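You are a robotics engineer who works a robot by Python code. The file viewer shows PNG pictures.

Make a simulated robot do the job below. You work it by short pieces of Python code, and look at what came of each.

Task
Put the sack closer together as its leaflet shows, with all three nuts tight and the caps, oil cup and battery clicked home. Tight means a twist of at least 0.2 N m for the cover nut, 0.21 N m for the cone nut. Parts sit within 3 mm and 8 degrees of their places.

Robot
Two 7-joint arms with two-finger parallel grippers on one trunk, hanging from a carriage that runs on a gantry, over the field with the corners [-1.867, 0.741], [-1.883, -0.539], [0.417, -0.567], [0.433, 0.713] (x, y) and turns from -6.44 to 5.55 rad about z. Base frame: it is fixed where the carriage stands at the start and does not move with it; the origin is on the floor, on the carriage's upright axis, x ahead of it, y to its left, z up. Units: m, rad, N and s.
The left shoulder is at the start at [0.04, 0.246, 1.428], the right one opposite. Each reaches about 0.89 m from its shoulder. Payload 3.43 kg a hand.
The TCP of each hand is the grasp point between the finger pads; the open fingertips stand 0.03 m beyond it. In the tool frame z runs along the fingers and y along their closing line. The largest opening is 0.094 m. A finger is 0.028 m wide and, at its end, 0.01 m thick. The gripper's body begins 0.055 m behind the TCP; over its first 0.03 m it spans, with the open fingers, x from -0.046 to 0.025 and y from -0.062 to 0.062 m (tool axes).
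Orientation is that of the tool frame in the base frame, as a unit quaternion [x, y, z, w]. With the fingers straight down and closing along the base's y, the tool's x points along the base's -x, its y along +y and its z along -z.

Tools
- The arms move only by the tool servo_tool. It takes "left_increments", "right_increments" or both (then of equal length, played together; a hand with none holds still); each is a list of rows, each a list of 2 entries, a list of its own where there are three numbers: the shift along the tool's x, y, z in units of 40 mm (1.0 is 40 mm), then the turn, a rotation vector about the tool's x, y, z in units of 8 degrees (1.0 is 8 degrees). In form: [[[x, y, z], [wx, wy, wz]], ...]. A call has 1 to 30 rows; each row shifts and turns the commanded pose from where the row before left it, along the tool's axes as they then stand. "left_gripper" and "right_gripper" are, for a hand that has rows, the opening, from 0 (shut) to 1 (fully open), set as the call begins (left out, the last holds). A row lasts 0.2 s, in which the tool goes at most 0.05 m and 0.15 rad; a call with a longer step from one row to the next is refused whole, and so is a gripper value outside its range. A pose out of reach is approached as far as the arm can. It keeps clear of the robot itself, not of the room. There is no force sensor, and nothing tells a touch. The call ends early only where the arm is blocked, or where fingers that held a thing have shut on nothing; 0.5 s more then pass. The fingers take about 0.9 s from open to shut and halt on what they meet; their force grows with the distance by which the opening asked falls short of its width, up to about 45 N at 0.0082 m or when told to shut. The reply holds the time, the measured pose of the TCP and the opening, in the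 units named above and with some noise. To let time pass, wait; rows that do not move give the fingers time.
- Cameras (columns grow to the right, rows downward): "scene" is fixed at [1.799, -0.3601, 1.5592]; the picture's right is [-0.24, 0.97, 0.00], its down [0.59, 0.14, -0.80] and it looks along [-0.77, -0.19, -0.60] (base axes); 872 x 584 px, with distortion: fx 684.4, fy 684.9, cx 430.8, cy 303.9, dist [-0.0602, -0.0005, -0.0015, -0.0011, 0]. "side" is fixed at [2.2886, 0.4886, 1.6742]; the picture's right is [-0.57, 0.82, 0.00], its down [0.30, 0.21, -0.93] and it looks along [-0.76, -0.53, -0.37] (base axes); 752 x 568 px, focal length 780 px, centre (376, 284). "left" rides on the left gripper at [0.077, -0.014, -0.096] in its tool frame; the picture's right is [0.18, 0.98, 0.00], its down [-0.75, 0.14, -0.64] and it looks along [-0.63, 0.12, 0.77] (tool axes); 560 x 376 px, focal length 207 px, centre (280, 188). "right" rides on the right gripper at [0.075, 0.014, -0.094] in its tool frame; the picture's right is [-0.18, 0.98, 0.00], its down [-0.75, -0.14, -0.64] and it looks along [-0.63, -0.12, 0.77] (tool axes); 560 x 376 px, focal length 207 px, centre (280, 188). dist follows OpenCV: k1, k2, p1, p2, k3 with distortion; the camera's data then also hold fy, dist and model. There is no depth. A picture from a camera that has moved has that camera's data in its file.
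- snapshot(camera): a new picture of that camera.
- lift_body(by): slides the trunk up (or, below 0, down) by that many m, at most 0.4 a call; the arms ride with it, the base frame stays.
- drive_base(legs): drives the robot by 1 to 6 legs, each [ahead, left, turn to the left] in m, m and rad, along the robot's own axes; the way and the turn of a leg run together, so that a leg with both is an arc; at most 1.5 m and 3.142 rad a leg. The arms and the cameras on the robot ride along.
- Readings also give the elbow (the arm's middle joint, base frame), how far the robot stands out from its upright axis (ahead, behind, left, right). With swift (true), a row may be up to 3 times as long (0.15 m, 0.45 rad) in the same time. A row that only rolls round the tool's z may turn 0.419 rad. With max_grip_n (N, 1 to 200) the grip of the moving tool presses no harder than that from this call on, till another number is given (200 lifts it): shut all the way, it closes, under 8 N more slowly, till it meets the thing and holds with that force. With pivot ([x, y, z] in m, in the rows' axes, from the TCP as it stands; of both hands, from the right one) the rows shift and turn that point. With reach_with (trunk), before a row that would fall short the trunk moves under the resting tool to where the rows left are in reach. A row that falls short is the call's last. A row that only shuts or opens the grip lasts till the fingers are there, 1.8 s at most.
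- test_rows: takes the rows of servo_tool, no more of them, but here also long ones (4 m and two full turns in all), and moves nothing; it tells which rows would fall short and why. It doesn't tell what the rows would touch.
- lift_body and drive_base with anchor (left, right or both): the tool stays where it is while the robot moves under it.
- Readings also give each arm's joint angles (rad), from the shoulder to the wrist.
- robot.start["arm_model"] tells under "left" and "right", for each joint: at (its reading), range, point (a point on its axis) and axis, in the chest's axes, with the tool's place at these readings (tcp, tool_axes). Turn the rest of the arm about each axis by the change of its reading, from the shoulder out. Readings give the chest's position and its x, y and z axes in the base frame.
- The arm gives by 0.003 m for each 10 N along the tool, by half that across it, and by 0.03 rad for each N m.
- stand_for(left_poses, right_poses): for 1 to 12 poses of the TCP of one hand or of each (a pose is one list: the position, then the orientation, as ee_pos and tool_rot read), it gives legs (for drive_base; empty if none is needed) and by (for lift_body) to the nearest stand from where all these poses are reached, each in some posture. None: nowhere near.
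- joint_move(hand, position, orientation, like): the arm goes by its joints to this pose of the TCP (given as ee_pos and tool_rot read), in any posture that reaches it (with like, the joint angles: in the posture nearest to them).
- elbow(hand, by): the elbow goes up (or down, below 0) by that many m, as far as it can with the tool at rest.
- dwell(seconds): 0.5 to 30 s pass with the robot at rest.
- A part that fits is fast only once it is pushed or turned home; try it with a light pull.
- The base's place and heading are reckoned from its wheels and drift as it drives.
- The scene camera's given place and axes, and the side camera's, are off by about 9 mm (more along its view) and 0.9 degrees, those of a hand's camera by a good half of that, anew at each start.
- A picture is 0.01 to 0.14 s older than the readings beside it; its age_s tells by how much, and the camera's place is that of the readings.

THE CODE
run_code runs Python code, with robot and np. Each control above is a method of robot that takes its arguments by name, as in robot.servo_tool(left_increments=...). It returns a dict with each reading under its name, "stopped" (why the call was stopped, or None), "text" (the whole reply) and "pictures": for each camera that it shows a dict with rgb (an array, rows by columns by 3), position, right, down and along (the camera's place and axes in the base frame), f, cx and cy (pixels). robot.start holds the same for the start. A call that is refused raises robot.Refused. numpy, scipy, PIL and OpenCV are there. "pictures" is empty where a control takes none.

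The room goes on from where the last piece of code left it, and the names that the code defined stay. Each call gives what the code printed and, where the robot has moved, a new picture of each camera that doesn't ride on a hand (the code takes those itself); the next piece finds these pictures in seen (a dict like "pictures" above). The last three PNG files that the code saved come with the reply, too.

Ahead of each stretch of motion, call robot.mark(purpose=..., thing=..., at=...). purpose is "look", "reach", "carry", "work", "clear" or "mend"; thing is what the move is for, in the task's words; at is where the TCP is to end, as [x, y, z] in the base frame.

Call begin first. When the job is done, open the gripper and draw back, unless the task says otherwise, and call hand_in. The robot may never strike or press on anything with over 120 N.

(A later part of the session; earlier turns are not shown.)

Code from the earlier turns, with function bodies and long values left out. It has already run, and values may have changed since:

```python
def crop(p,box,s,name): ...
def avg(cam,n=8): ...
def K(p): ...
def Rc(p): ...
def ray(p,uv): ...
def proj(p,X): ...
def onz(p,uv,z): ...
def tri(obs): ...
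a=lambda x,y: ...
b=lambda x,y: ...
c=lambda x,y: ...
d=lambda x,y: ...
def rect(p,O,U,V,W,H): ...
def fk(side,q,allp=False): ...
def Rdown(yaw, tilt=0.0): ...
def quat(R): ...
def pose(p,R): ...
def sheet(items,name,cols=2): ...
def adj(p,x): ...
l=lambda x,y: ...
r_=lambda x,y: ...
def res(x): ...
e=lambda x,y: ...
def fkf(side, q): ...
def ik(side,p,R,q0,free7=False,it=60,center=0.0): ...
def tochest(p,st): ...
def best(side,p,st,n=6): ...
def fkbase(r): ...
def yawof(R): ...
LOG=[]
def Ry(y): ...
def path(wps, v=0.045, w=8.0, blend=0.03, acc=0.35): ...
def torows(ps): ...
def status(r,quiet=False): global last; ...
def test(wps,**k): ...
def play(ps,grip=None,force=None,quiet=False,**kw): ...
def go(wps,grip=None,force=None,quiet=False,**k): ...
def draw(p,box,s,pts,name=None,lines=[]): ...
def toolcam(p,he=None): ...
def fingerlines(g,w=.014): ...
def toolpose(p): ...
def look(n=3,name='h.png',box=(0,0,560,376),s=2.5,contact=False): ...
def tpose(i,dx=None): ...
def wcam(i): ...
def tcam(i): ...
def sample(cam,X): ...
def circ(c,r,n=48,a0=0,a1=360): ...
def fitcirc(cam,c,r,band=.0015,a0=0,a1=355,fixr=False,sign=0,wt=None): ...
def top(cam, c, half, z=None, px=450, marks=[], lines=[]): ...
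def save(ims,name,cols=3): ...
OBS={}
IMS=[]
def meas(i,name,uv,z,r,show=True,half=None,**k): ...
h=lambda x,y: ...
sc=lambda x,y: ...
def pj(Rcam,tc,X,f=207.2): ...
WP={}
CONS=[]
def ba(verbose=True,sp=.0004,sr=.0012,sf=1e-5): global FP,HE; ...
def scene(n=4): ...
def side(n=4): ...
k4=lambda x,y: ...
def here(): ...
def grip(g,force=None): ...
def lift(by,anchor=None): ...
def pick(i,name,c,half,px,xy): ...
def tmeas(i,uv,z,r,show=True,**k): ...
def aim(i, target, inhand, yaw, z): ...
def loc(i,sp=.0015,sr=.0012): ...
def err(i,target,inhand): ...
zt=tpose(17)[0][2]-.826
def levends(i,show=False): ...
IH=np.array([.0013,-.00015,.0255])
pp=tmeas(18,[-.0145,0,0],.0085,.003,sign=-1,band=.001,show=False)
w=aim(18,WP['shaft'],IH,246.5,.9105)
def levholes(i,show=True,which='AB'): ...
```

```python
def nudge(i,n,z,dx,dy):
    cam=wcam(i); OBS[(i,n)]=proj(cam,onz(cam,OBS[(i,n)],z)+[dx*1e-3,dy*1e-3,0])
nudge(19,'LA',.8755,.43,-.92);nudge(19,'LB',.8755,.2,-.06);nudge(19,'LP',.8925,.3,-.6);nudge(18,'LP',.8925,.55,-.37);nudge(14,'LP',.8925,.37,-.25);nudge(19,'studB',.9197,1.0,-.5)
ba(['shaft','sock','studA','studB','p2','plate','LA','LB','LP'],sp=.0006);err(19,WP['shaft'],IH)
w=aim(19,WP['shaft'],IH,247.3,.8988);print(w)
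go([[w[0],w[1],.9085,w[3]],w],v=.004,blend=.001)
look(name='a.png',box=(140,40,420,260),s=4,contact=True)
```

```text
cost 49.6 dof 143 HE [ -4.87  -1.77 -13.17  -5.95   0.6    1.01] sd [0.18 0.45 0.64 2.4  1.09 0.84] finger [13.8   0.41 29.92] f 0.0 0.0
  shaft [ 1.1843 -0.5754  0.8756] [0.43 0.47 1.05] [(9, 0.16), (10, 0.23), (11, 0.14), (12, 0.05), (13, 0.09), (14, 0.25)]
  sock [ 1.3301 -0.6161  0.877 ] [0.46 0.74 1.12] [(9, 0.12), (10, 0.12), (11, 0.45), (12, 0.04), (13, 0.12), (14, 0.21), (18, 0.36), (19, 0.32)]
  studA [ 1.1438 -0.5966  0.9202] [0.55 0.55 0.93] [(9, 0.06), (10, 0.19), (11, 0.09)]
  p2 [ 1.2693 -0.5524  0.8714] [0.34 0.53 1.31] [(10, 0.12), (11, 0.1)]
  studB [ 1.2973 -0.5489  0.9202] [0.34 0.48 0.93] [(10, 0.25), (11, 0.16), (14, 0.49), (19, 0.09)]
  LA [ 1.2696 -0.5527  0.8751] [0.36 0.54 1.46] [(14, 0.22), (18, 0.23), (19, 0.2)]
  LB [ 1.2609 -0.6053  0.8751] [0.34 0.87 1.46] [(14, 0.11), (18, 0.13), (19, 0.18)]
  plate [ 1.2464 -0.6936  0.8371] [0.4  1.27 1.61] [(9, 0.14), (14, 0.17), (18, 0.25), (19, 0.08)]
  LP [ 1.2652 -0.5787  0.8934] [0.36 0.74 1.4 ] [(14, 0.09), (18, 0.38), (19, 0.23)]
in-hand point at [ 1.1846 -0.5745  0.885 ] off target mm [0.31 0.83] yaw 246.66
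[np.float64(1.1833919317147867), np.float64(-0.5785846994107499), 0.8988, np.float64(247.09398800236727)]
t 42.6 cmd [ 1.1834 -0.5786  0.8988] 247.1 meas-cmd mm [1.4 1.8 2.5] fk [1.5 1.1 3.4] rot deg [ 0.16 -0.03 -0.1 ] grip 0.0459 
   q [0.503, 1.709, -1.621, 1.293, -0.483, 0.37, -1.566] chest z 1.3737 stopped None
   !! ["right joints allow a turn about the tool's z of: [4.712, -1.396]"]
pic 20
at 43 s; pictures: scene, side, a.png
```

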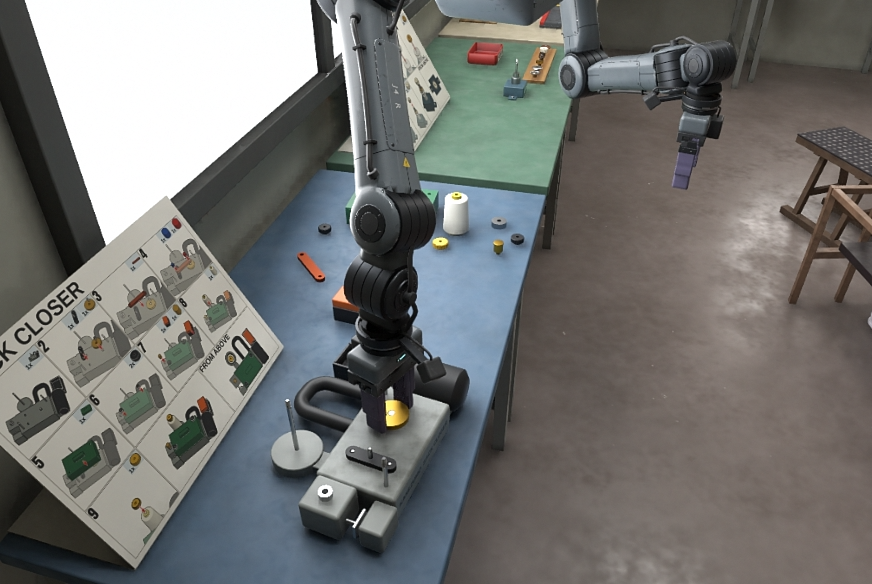

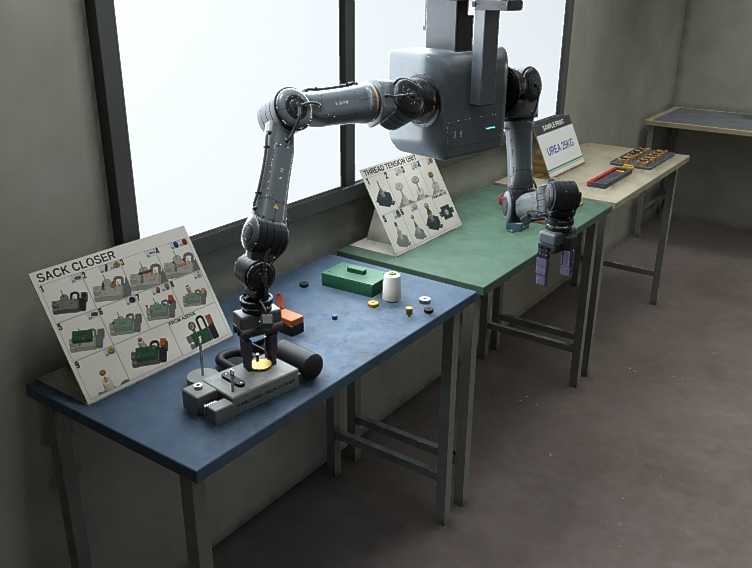

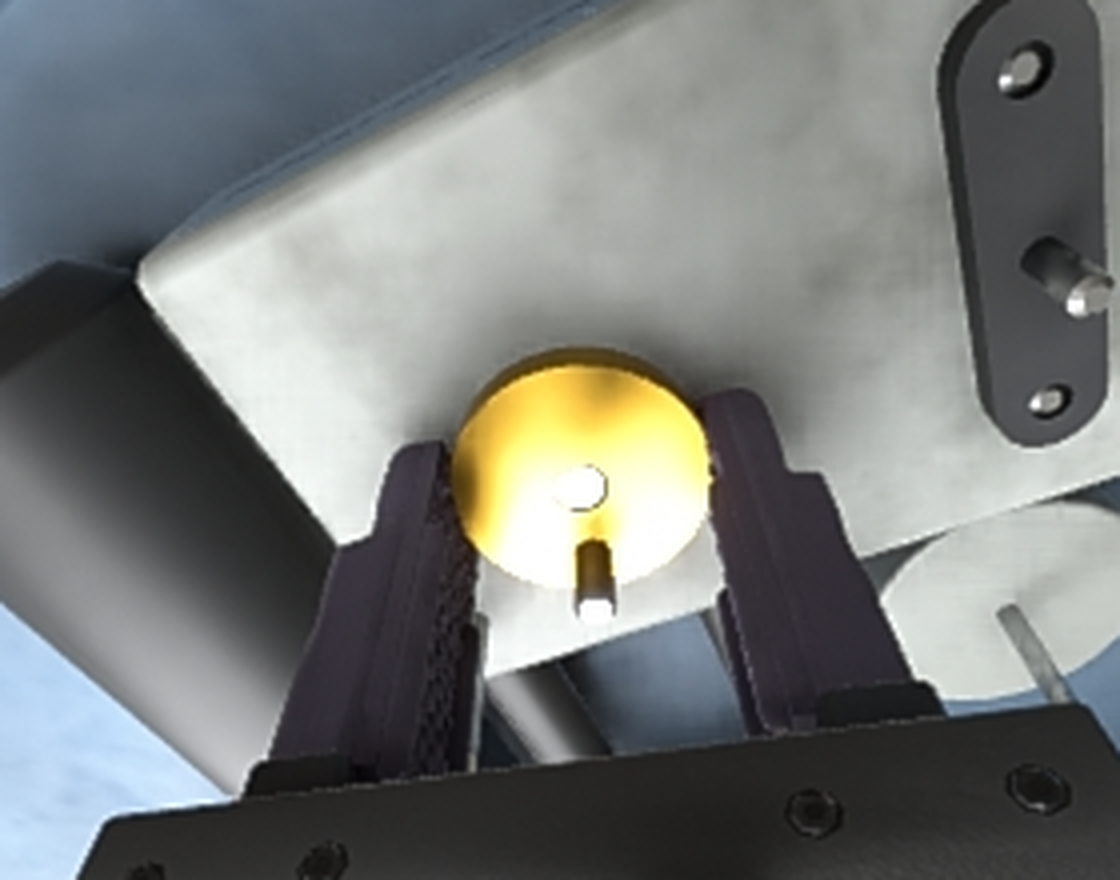

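```python
robot.mark(purpose='clear',thing='crank disc',at=[1.15,-.60,.975])
p0=here()
play(np.array([[p0[0],p0[1],.9005,p0[3]]]*4),grip=.62)
go([[p0[0],p0[1],.972,p0[3]],[1.15,-.60,.975,243]],blend=.02)
look(name='a.png')
robot.mark(purpose='reach',thing='link',at=[.8072,-.853,.851])
go([[.90,-.775,.965,229],[.8072,-.8535,.925,225.7],[.8072,-.8535,.88,225.7]],grip=.4)
look(name='b.png')
```

```text
t 43.7 cmd [ 1.1834 -0.5786  0.9005] 247.1 meas-cmd mm [ 0.2 -0.2  0.8] fk [-0.1 -0.2  1.2] rot deg [-0.32  0.06 -0.1 ] grip 0.0578 
   q [0.503, 1.709, -1.618, 1.297, -0.494, 0.363, -1.567] chest z 1.3737 stopped None
   !! ["right joints allow a turn about the tool's z of: [4.712, -1.396]"]
t 45.3 cmd [ 1.15  -0.6    0.975] 243.0 meas-cmd mm [0.8 0.4 0.3] fk [ 0.6  0.1 -0.8] rot deg [ 0.02 -0.26  0.09] grip 0.0578 
   q [0.574, 1.965, -1.618, 1.59, -0.557, 0.311, -1.513] chest z 1.3729 stopped None
   !! ["right joints allow a turn about the tool's z of: [4.887, -2.269]"]
pic 21
t 50.2 cmd [ 0.8072 -0.8535  0.88  ] 225.7 meas-cmd mm [ 1.4 -0.8  1.1] fk [ 1.7 -0.5  1.9] rot deg [0.11 0.04 0.2 ] grip 0.0377 
   q [-0.55, 1.407, -1.918, 1.915, 0.972, -0.342, -1.374] chest z 1.3724 stopped None
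   !! ["right joints allow a turn about the tool's z of: [4.363, -1.571]"]
pic 22
at 50 s; pictures: scene, side, a.png, b.png
```

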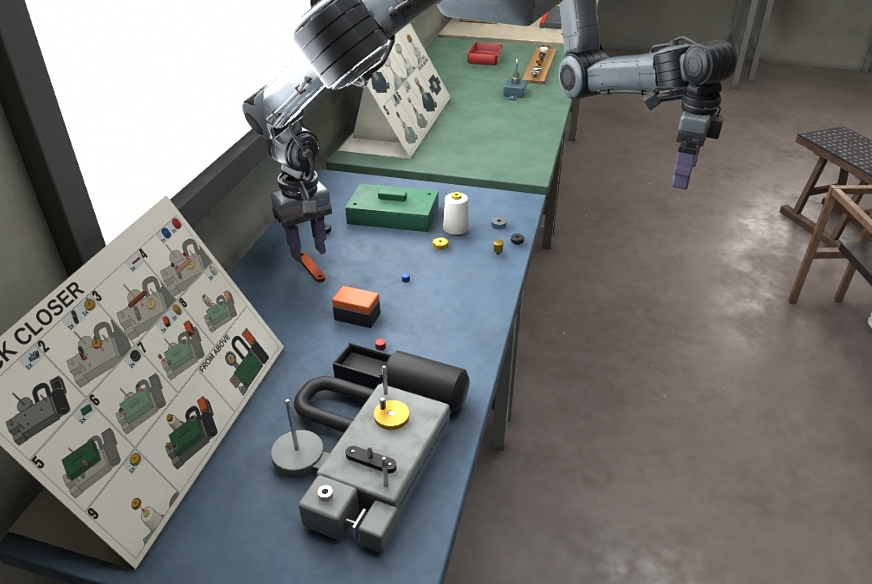

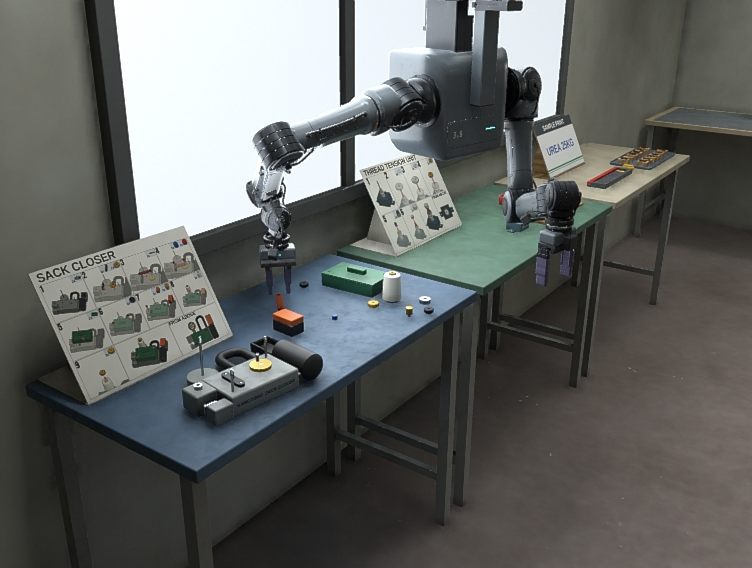

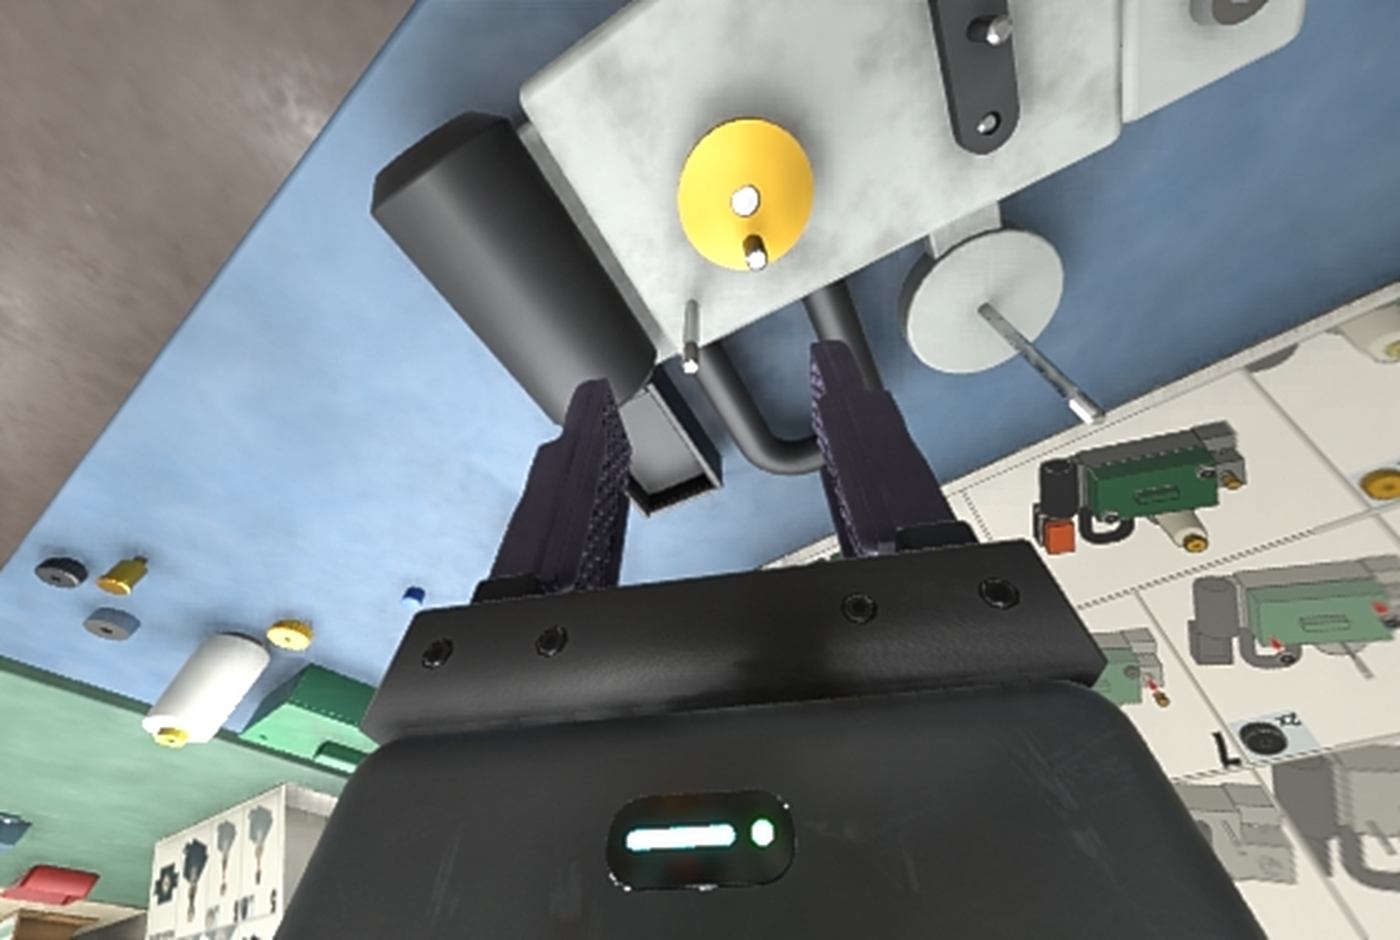

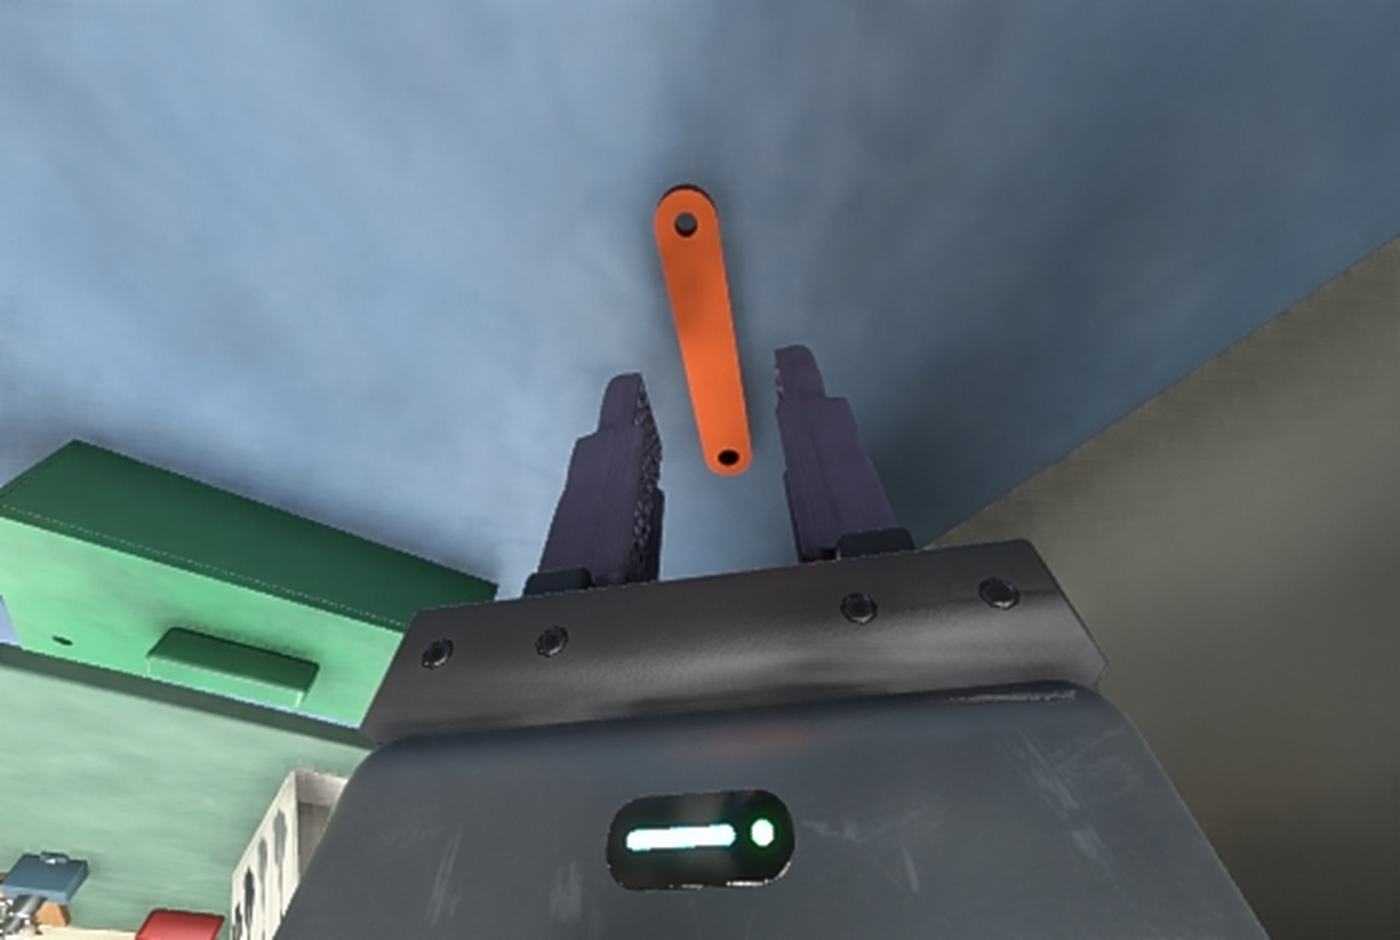

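```python
l2=meas(22,'link2',h(686,224),.825,.0033,wt=[1,0,0]);l1=meas(22,'link1',h(729,457),.825,.0042,wt=[1,0,0])
meas(8,'link2',h(871,521),.825,.0033,wt=[1,0,0],show=False); del OBS[(5,'link2')]
meas(21,'shaft',WP['shaft'],.8756,.0047,wt=[0,0,-1],band=.001);meas(21,'disc',WP['shaft'],.8756,.024,wt=[0,0,1],a0=160,a1=340)
meas(21,'CP',h(756,261),.8925,.003,sign=-1,band=.001);meas(21,'LP',WP['LP'],.893,.0021,band=.0008);levholes(21,True,'B')
meas(21,'plate',WP['plate'],WP['plate'][2],.0355,band=.002,sign=-1,a0=190,a1=390);meas(21,'studA',WP['studA'],.92,.0024,sign=-1,band=.001)
save(IMS,'a.png',5);IMS.clear()
CONS.append(lambda D_:(D_['link1'][2]-D_['link2'][2])/.0001)
ba(['link1','link2','shaft','LP','studA','crO'],sp=.0006)
print(np.linalg.norm(WP['link1']-WP['link2']),np.linalg.norm(l1-l2))
CP=onz(wcam(21),OBS[(21,'CP')],.8925);print(CP,np.linalg.norm((CP-WP['LP'])[:2]))
```

```text
22 link2 [ 0.8385 -0.8221  0.825 ] r 3.29 e 0.04
22 link1 [ 0.7768 -0.8845  0.825 ] r 3.95 e 0.09
8 link2 [ 0.8372 -0.8228  0.825 ] r 2.75 e 0.14
21 shaft [ 1.1842 -0.5756  0.8756] r 4.51 e 0.09
21 disc [ 1.1849 -0.5752  0.8756] r 23.74 e 0.13
21 CP [ 1.1782 -0.5898  0.8925] r 2.93 e 0.09
21 LP [ 1.2655 -0.5795  0.893 ] r 2.13 e 0.15
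21 LB [ 1.2605 -0.6052  0.8755] r 2.40 e 0.16
21 plate [ 1.246  -0.6938  0.8371] r 35.58 e 0.11
21 studA [ 1.1432 -0.597   0.92  ] r 2.35 e 0.09
cost 51.4 dof 158 HE [ -4.9   -1.62 -13.11  -4.93   0.83   0.62] sd [0.17 0.41 0.62 1.99 1.03 0.76] finger [13.8   0.41 29.93] f 0.0 0.0
  crO [ 0.8767 -0.5228  0.8259] [0.31 0.27 0.81] [(1, 0.19), (2, 0.07), (3, 0.07), (4, 0.61), (5, 0.39), (6, 0.16), (8, 0.23), (15, 0.31), (16, 0.32)]
  shaft [ 1.1843 -0.5754  0.8756] [0.38 0.44 1.  ] [(9, 0.22), (10, 0.25), (11, 0.11), (12, 0.05), (13, 0.08), (14, 0.25), (21, 0.08)]
  studA [ 1.1436 -0.5967  0.9201] [0.5  0.5  0.89] [(9, 0.06), (10, 0.23), (11, 0.08), (21, 0.14)]
  link2 [ 0.8381 -0.8219  0.8255] [0.55 0.68 1.1 ] [(4, 0.07), (22, 0.06), (8, 0.09)]
  link1 [ 0.7767 -0.8842  0.8255] [0.76 0.95 1.1 ] [(4, 0.19), (5, 0.11), (22, 0.04)]
  LP [ 1.2653 -0.579   0.893 ] [0.34 0.58 1.18] [(14, 0.28), (18, 0.32), (19, 0.26), (21, 0.51)]
0.08751738057614265 0.08778378423379612
[ 1.1784 -0.5896  0.8925] 0.08763058222560947
at 50 s; pictures: a.png
```

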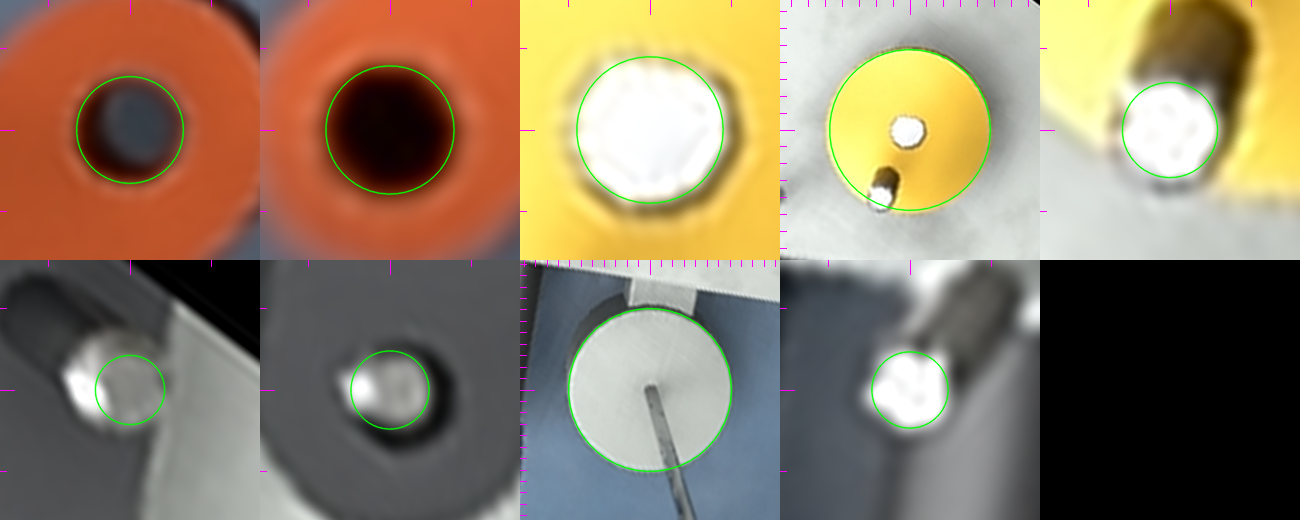

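```python
lc=(WP['link1']+WP['link2'])/2; yl=180+np.degrees(np.arctan2(*(WP['link2']-WP['link1'])[1::-1]))
w=aim(22,lc,np.array([0,0,.0255]),yl,.8497);print(w)
go([w],v=.02)
look(name=None)
A_=tmeas(23,[.0438,0,0],.0255,.0033,wt=[1,0,0],show=False);B_=tmeas(23,[-.0438,0,0],.0255,.004,wt=[1,0,0],show=False)
assert abs(A_[1])<.002 and abs(B_[1])<.002 and abs(np.linalg.norm(A_-B_)-.0876)<.002
grip(0,force=25)
look(name='a.png',box=(140,40,420,260),s=4)
A_=tmeas(24,[.0438,0,0],.0255,.0033,wt=[1,0,0],show=False);B_=tmeas(24,[-.0438,0,0],.0255,.004,wt=[1,0,0],show=False)
```

```text
[np.float64(0.8068990554845058), np.float64(-0.8527870356818389), 0.8497, np.float64(225.24182814313855)]
t 51.4 cmd [ 0.8069 -0.8528  0.8497] 225.2 meas-cmd mm [-0.2  2.   0.5] fk [1.1 0.3 0.7] rot deg [0.06 0.15 0.19] grip 0.0377 
   q [-0.522, 1.351, -1.885, 1.838, 0.906, -0.358, -1.318] chest z 1.3724 stopped None
   !! ["right joints allow a turn about the tool's z of: [4.363, -1.745]"]
pic 23
23 in hand [42.69  0.32 25.5 ] r 3.31 e 0.05
23 in hand [-45.36   0.47  25.5 ] r 4.09 e 0.09
t 53.2 cmd [ 0.8069 -0.8528  0.8497] 225.2 meas-cmd mm [-0.2  2.   0.5] fk [ 2.  -0.1  1. ] rot deg [0.06 0.15 0.19] grip 0.0172 
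   q [-0.522, 1.353, -1.885, 1.838, 0.904, -0.358, -1.318] chest z 1.3724 stopped None
   !! ["right joints allow a turn about the tool's z of: [4.363, -1.745]"]
pic 24
24 in hand [42.47 -0.3  25.5 ] r 3.30 e 0.04
24 in hand [-45.75  -0.85  25.5 ] r 3.67 e 0.14
at 53 s; pictures: scene, side, a.png
```

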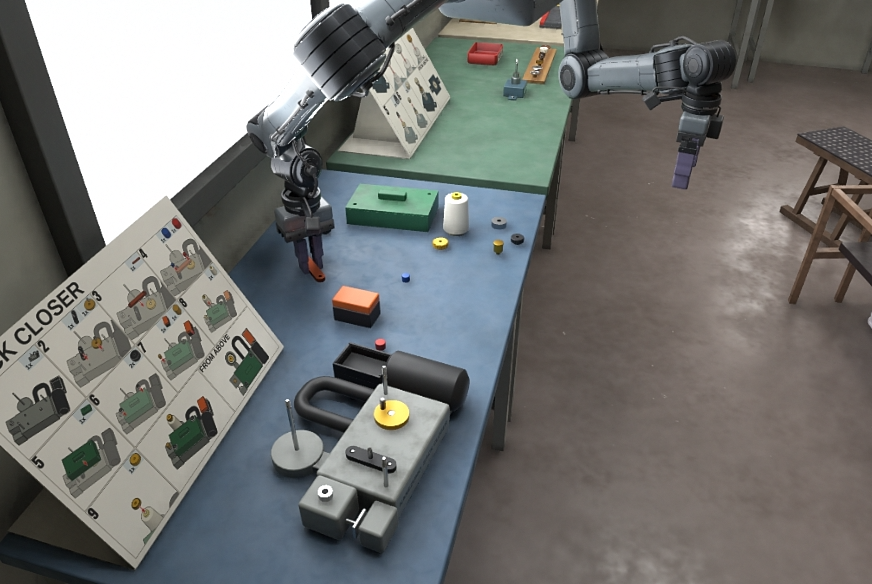

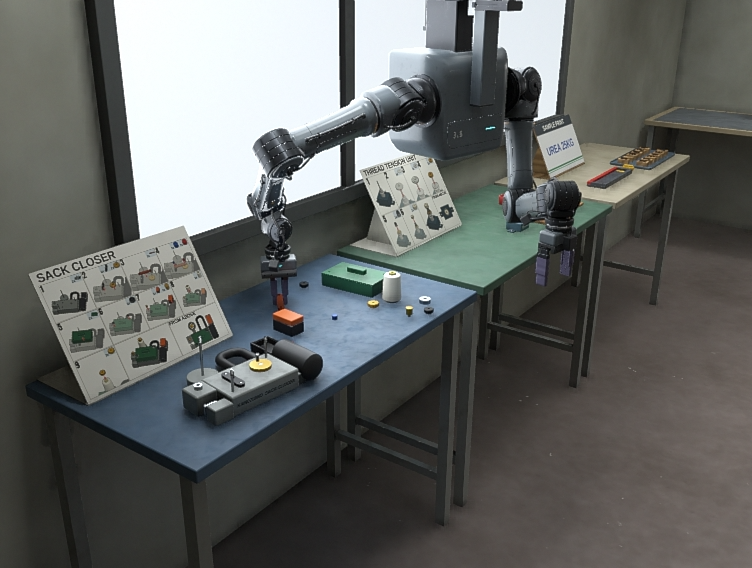

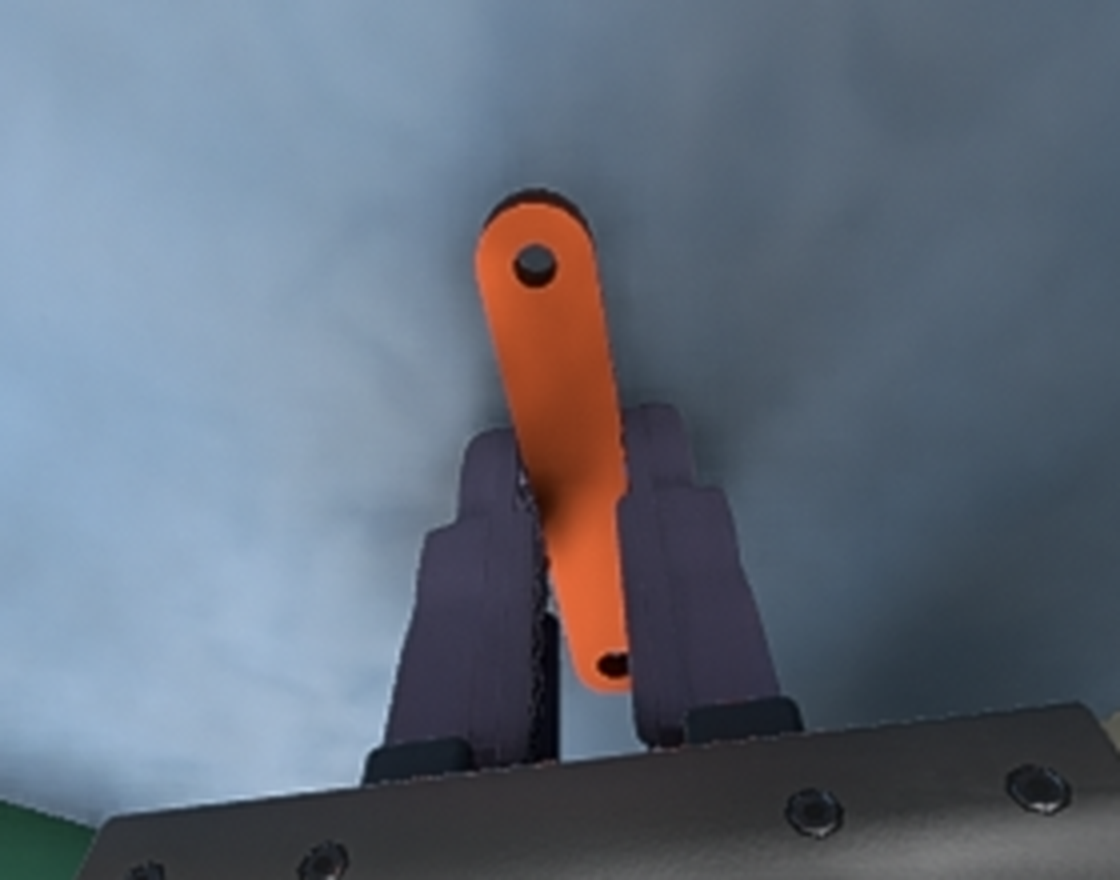

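```python
A_=tmeas(24,[.0426,0,0],.025,.0033,wt=[1,0,0],show=False);B_=tmeas(24,[-.045,0,0],.025,.00407,wt=[1,0,0],show=False,a0=150,a1=390,fixr=True)
IH=(A_+B_)/2; tg=(CP+WP['LP'])/2; yl=180+np.degrees(np.arctan2(*(WP['LP']-CP)[1::-1])); print(tg,yl)
xy=tg[:2]-(Ry(yl)@IH)[:2]-[.0005,.0007]
robot.mark(purpose='carry',thing='link',at=[float(xy[0]),float(xy[1]),.906])
p0=here()
go([[p0[0],p0[1],.925,p0[3]],[.90,-.76,.968,216],[1.08,-.625,.972,198],[*xy,.972,yl],[*xy,.957,yl]],blend=.04)
look(name='a.png')
```

```text
24 in hand [42.64 -0.26 25.  ] r 3.28 e 0.05
24 in hand [-45.35  -0.31  25.  ] r 4.07 e 0.09
[ 1.2219 -0.5843  0.8928] 186.95504640318228
t 56.7 cmd [ 1.2227 -0.5851  0.957 ] 187.0 meas-cmd mm [ 0.4 -0.5  0.5] fk [ 0.6 -1.   0.5] rot deg [-0.11 -0.12 -0.07] grip 0.0171 
   q [-0.466, 1.878, -1.033, 1.272, -0.059, 0.571, -0.197] chest z 1.3724 stopped None
   !! ["right joints allow a turn about the tool's z of: [3.665, -3.316]"]
pic 25
at 57 s; pictures: scene, side, a.png
```

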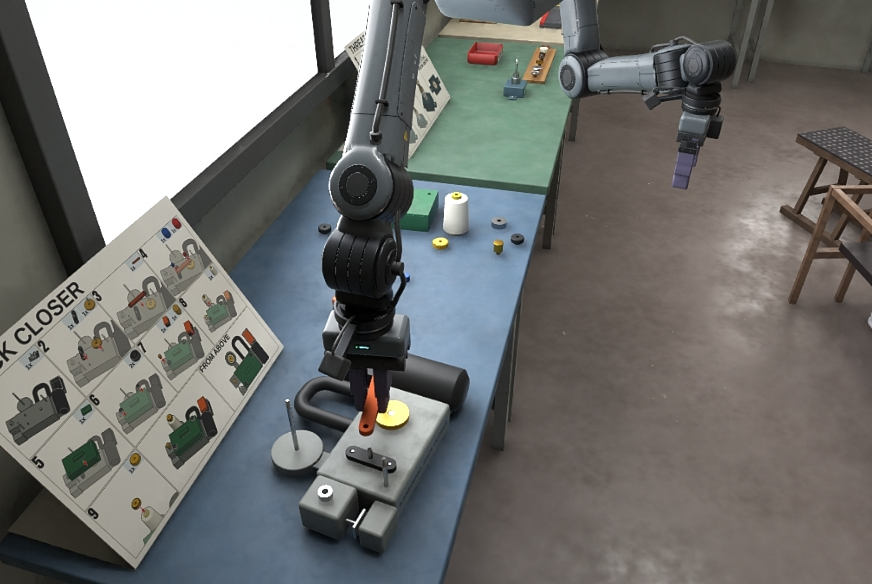

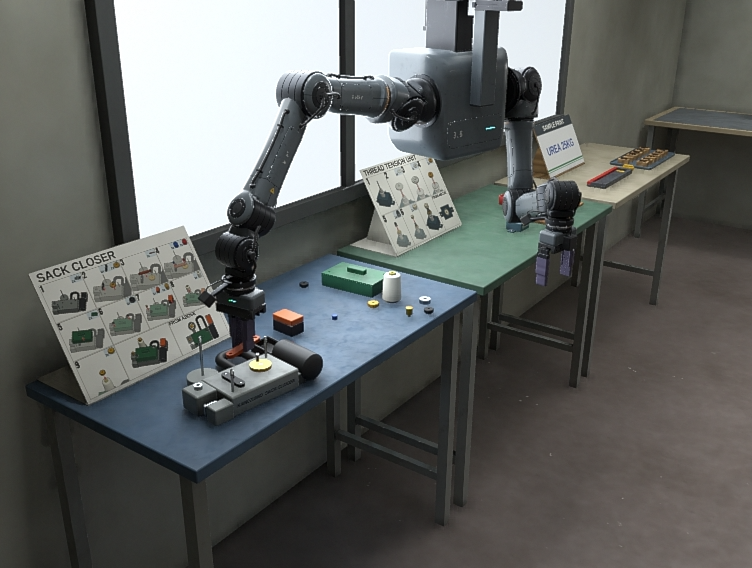

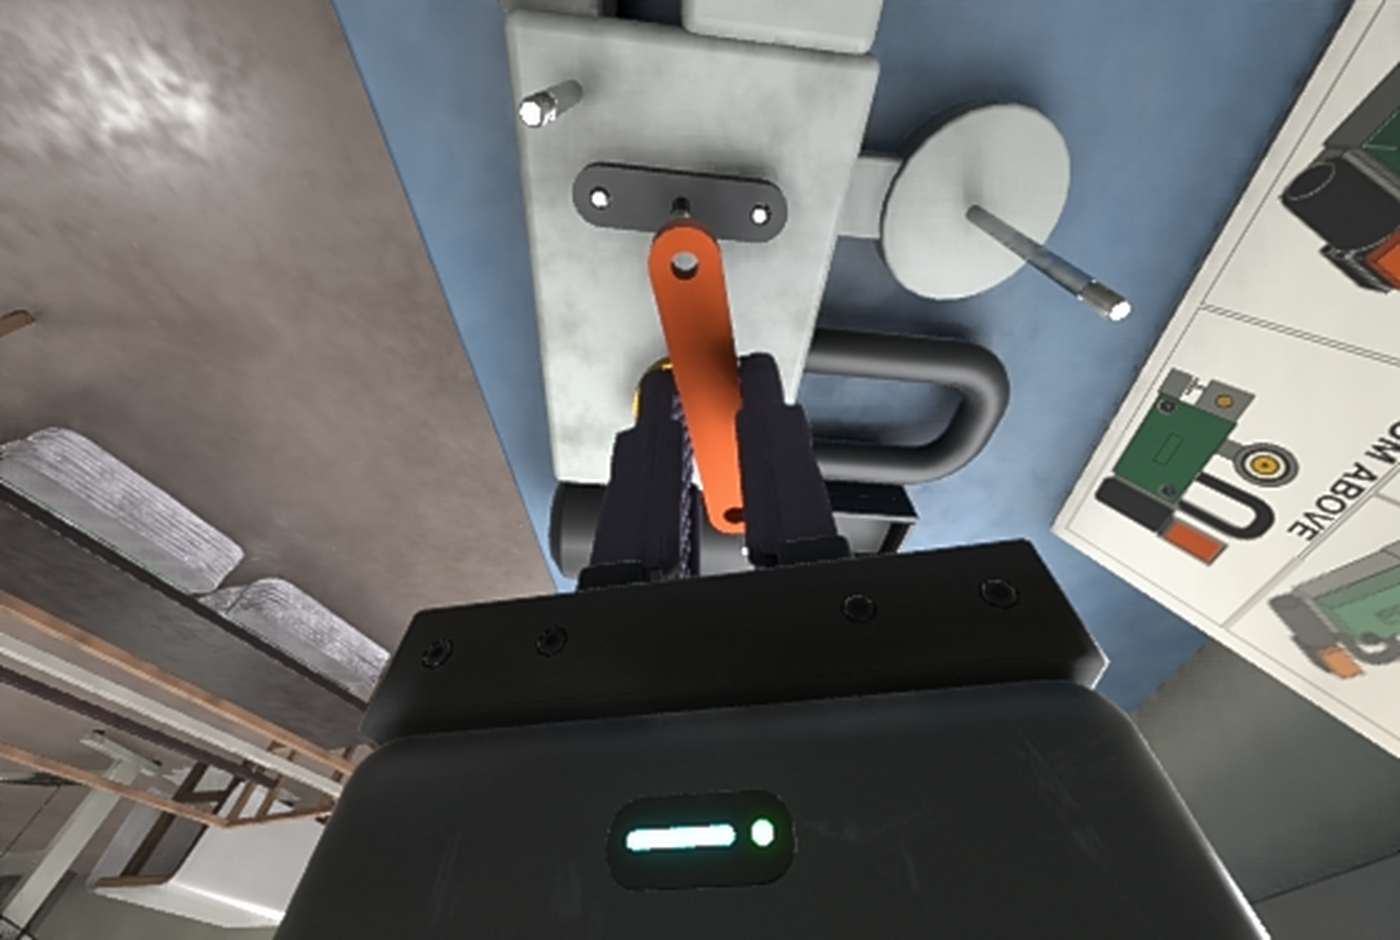

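```python
nudge(21,'LB',.8755,.35,0)
def feats(i,names,show=True):
    for n in names:
        if n in('LA','LB'): meas(i,n,WP[n],.8753,.0022,sign=-1,band=.0012,show=show)
        if n=='plate': meas(i,n,WP[n],WP[n][2],.0355,band=.002,sign=-1,a0=190,a1=390,show=show)
        if n in('studA','studB','spin'): meas(i,n,WP[n],WP[n][2],.0024,sign=-1,band=.0012,show=show)
        if n=='sock': meas(i,n,WP[n],WP[n][2],.0042,show=show)
WP['spin']=onz(wcam(25),h(1120,310),.932)
feats(25,['LA','LB','plate','studB','spin'])
CONS.append(lambda D_:(D_['spin']-D_['plate'])[:2]/.0002)
ba(['shaft','sock','studA','studB','plate','LA','LB','LP'],sp=.0006)
CP=onz(wcam(21),OBS[(21,'CP')],WP['LP'][2]);tg=(CP+WP['LP'])/2; yl=180+np.degrees(np.arctan2(*(WP['LP']-CP)[1::-1])); print(CP,tg,yl,np.linalg.norm(CP-WP['LP']))
tmeas(25,[.0426,0,0],.025,.0033,wt=[1,0,-1],show=False);err(25,tg,IH)
w=aim(25,tg,IH,yl,.926); go([w],v=.02)
look(name='a.png',box=(140,20,420,240),s=4)
feats(26,['LA','LB','plate','studB']);meas(26,'spin',WP['plate'],.932,.0024,sign=-1,band=.0015)
loc(26);err(26,tg,IH)
save(IMS,'b.png',5);IMS.clear()
```

```text
25 LA [ 1.2696 -0.5513  0.8753] r 2.17 e 0.07
25 LB [ 1.261  -0.6036  0.8753] r 2.13 e 0.08
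25 plate [ 1.2468 -0.692   0.8369] r 35.37 e 0.10
25 studB [ 1.2974 -0.5479  0.9202] r 2.21 e 0.08
25 spin [ 1.2464 -0.6922  0.932 ] r 2.37 e 0.09
cost 52.4 dof 166 HE [ -4.93  -1.57 -13.29  -4.69   1.1    0.47] sd [0.17 0.39 0.6  1.85 1.   0.75] finger [13.82  0.45 29.94] f 0.0 0.0
  shaft [ 1.1845 -0.5751  0.876 ] [0.37 0.39 0.92] [(9, 0.22), (10, 0.26), (11, 0.09), (12, 0.07), (13, 0.08), (14, 0.27), (21, 0.06)]
  sock [ 1.3301 -0.6156  0.8775] [0.44 0.62 0.98] [(9, 0.12), (10, 0.14), (11, 0.43), (12, 0.06), (13, 0.1), (14, 0.22), (18, 0.38), (19, 0.33)]
  studA [ 1.1439 -0.5963  0.9205] [0.46 0.44 0.8 ] [(9, 0.04), (10, 0.24), (11, 0.08), (21, 0.15)]
  studB [ 1.2973 -0.5487  0.9206] [0.31 0.38 0.79] [(10, 0.26), (11, 0.15), (14, 0.45), (19, 0.09), (25, 0.02)]
  LA [ 1.2695 -0.5523  0.8761] [0.29 0.38 0.94] [(14, 0.24), (18, 0.22), (19, 0.14), (25, 0.02)]
  LB [ 1.2609 -0.6045  0.8761] [0.29 0.49 0.94] [(14, 0.19), (18, 0.19), (19, 0.21), (21, 0.15), (25, 0.05)]
  plate [ 1.2466 -0.6931  0.8373] [0.34 0.82 1.2 ] [(9, 0.16), (14, 0.12), (18, 0.31), (19, 0.17), (21, 0.21), (25, 0.1)]
  LP [ 1.2654 -0.5787  0.8934] [0.33 0.52 1.08] [(14, 0.33), (18, 0.29), (19, 0.28), (21, 0.36)]
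[ 1.1786 -0.5891  0.8934] [ 1.222  -0.5839  0.8934] 186.83006829325743 0.087477876824261
25 in hand [42.86 -0.22 25.  ] r 3.29 e 0.05
in-hand point at [ 1.2215 -0.5863  0.9327] off target mm [-0.54 -2.38] yaw 186.78
t 57.8 cmd [ 1.2233 -0.5827  0.926 ] 187.0 meas-cmd mm [ 0.6 -1.4 -1.3] fk [ 1.  -2.2 -0.4] rot deg [ 0.01 -0.11 -0.01] grip 0.0171 
   q [-0.539, 1.784, -0.894, 1.194, -0.15, 0.553, -0.267] chest z 1.3724 stopped None
   !! ["right joints allow a turn about the tool's z of: [3.491, -3.142]"]
pic 26
26 LA [ 1.2696 -0.5517  0.8753] r 2.20 e 0.05
26 LB [ 1.2609 -0.6044  0.8753] r 2.07 e 0.05
26 plate [ 1.2469 -0.693   0.8373] r 35.57 e 0.10
26 studB [ 1.2976 -0.5484  0.9206] r 2.19 e 0.05
26 spin [ 1.2463 -0.6936  0.932 ] r 2.36 e 0.17
loc 26 [-0.47  0.04 -1.26 -0.41  0.44 -0.04] [('LA', 0.24), ('LB', 0.55), ('plate', 0.82), ('studB', 0.3), ('spin', 0.47)]
in-hand point at [ 1.222  -0.5837  0.8992] off target mm [-0.05  0.21] yaw 186.86
at 58 s; pictures: scene, side, a.png, b.png
```

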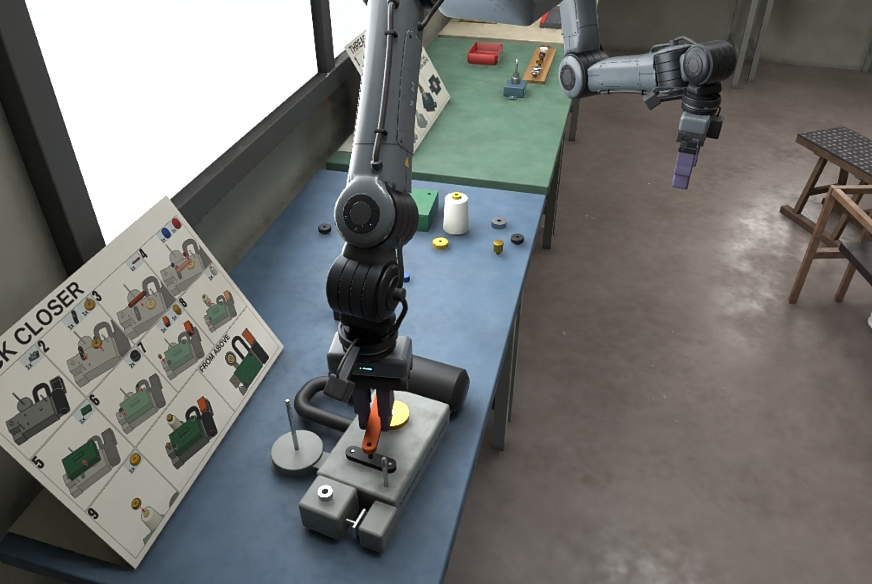

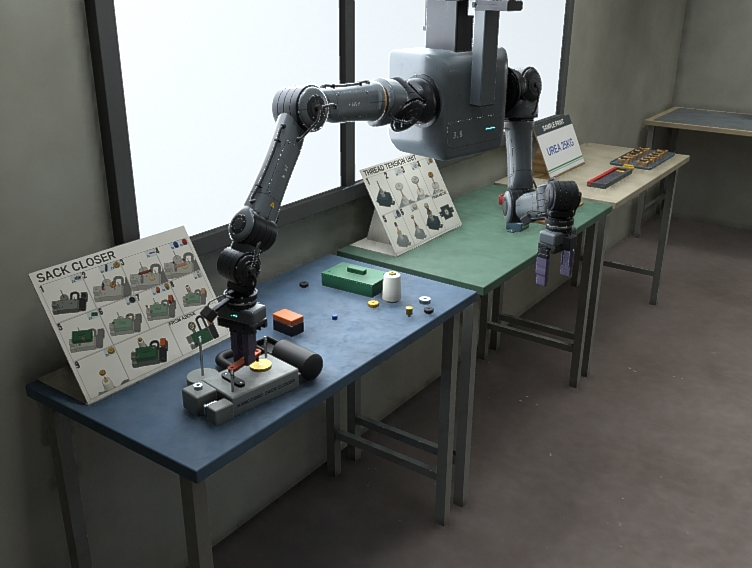

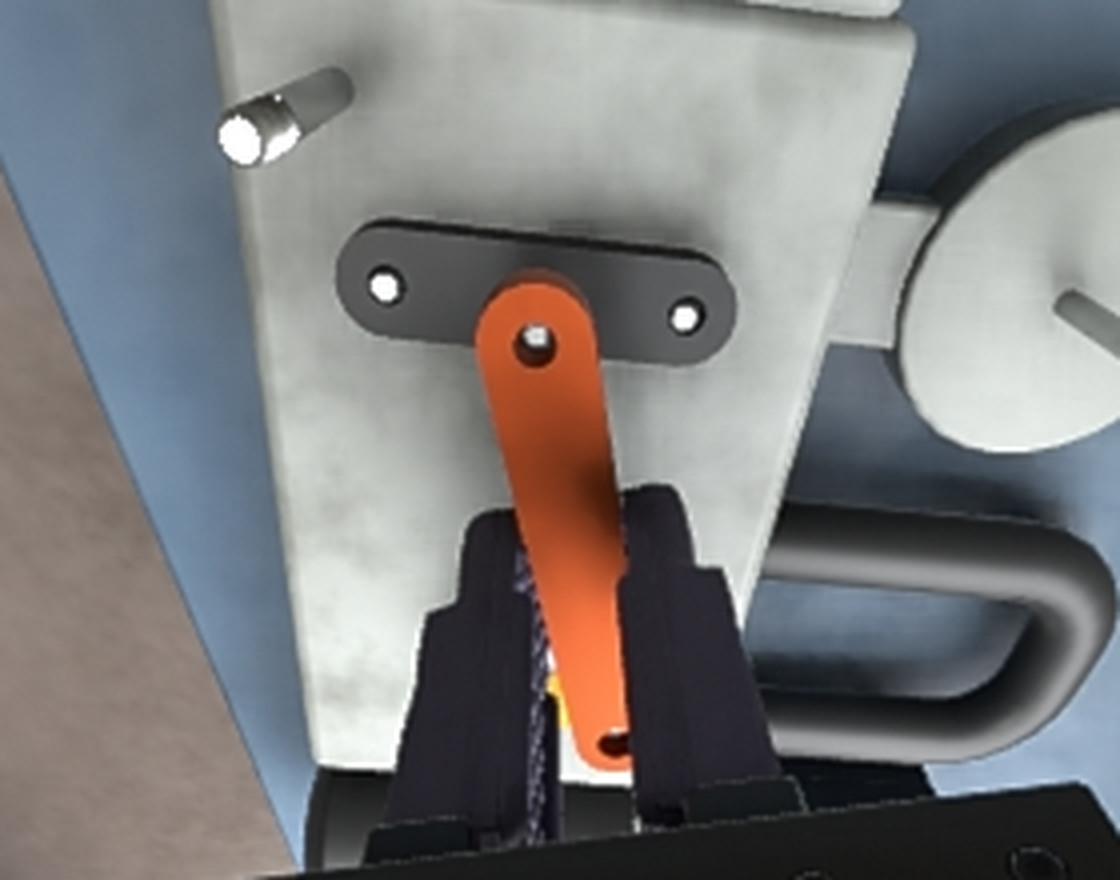

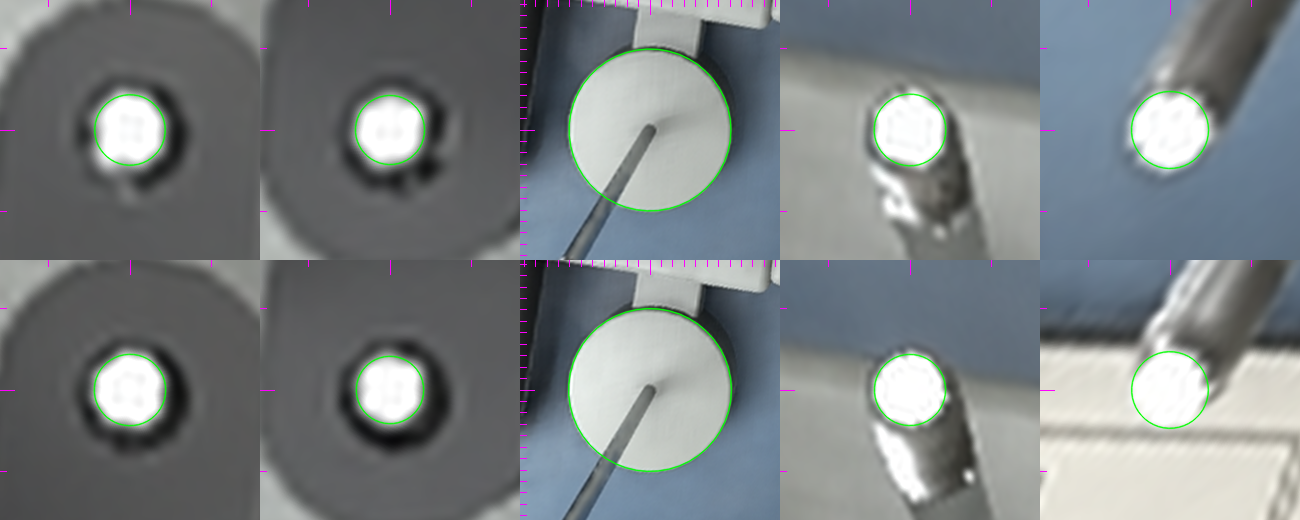

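```python
w=aim(26,tg,IH,yl,.9175)
go([w],v=.005)
def lag(): g=LOG[-1]; return ((g['pm']+g['pf'])/2-g['cmd'])[2]
if lag()<.0018:
    go([[w[0],w[1],.9052,w[3]]],v=.007)
look(name='a.png',box=(140,20,420,240),s=4,contact=True)
save([draw(scene(),(335,400,415,480),7,[]),draw(side(),(200,330,280,410),7,[])],'b.png')
```

```text
t 58.8 cmd [ 1.2233 -0.5829  0.9175] 187.0 meas-cmd mm [ 0.1  1.1 -0.1] fk [ 1.2 -0.4  0.4] rot deg [-0.11 -0.01  0.02] grip 0.0171 
   q [-0.56, 1.756, -0.843, 1.168, -0.187, 0.553, -0.297] chest z 1.3724 stopped None
   !! ["right joints allow a turn about the tool's z of: [3.491, -3.142]"]
t 59.9 cmd [ 1.2233 -0.5829  0.9052] 187.0 meas-cmd mm [0.2 0.  3.6] fk [ 0.7 -1.   2.8] rot deg [ 0.11  0.12 -0.1 ] grip 0.0171 
   q [-0.586, 1.719, -0.78, 1.138, -0.234, 0.548, -0.337] chest z 1.3727 stopped None
   !! ["right joints allow a turn about the tool's z of: [3.491, -2.967]"]
pic 27
at 60 s; pictures: scene, side, a.png, b.png
```

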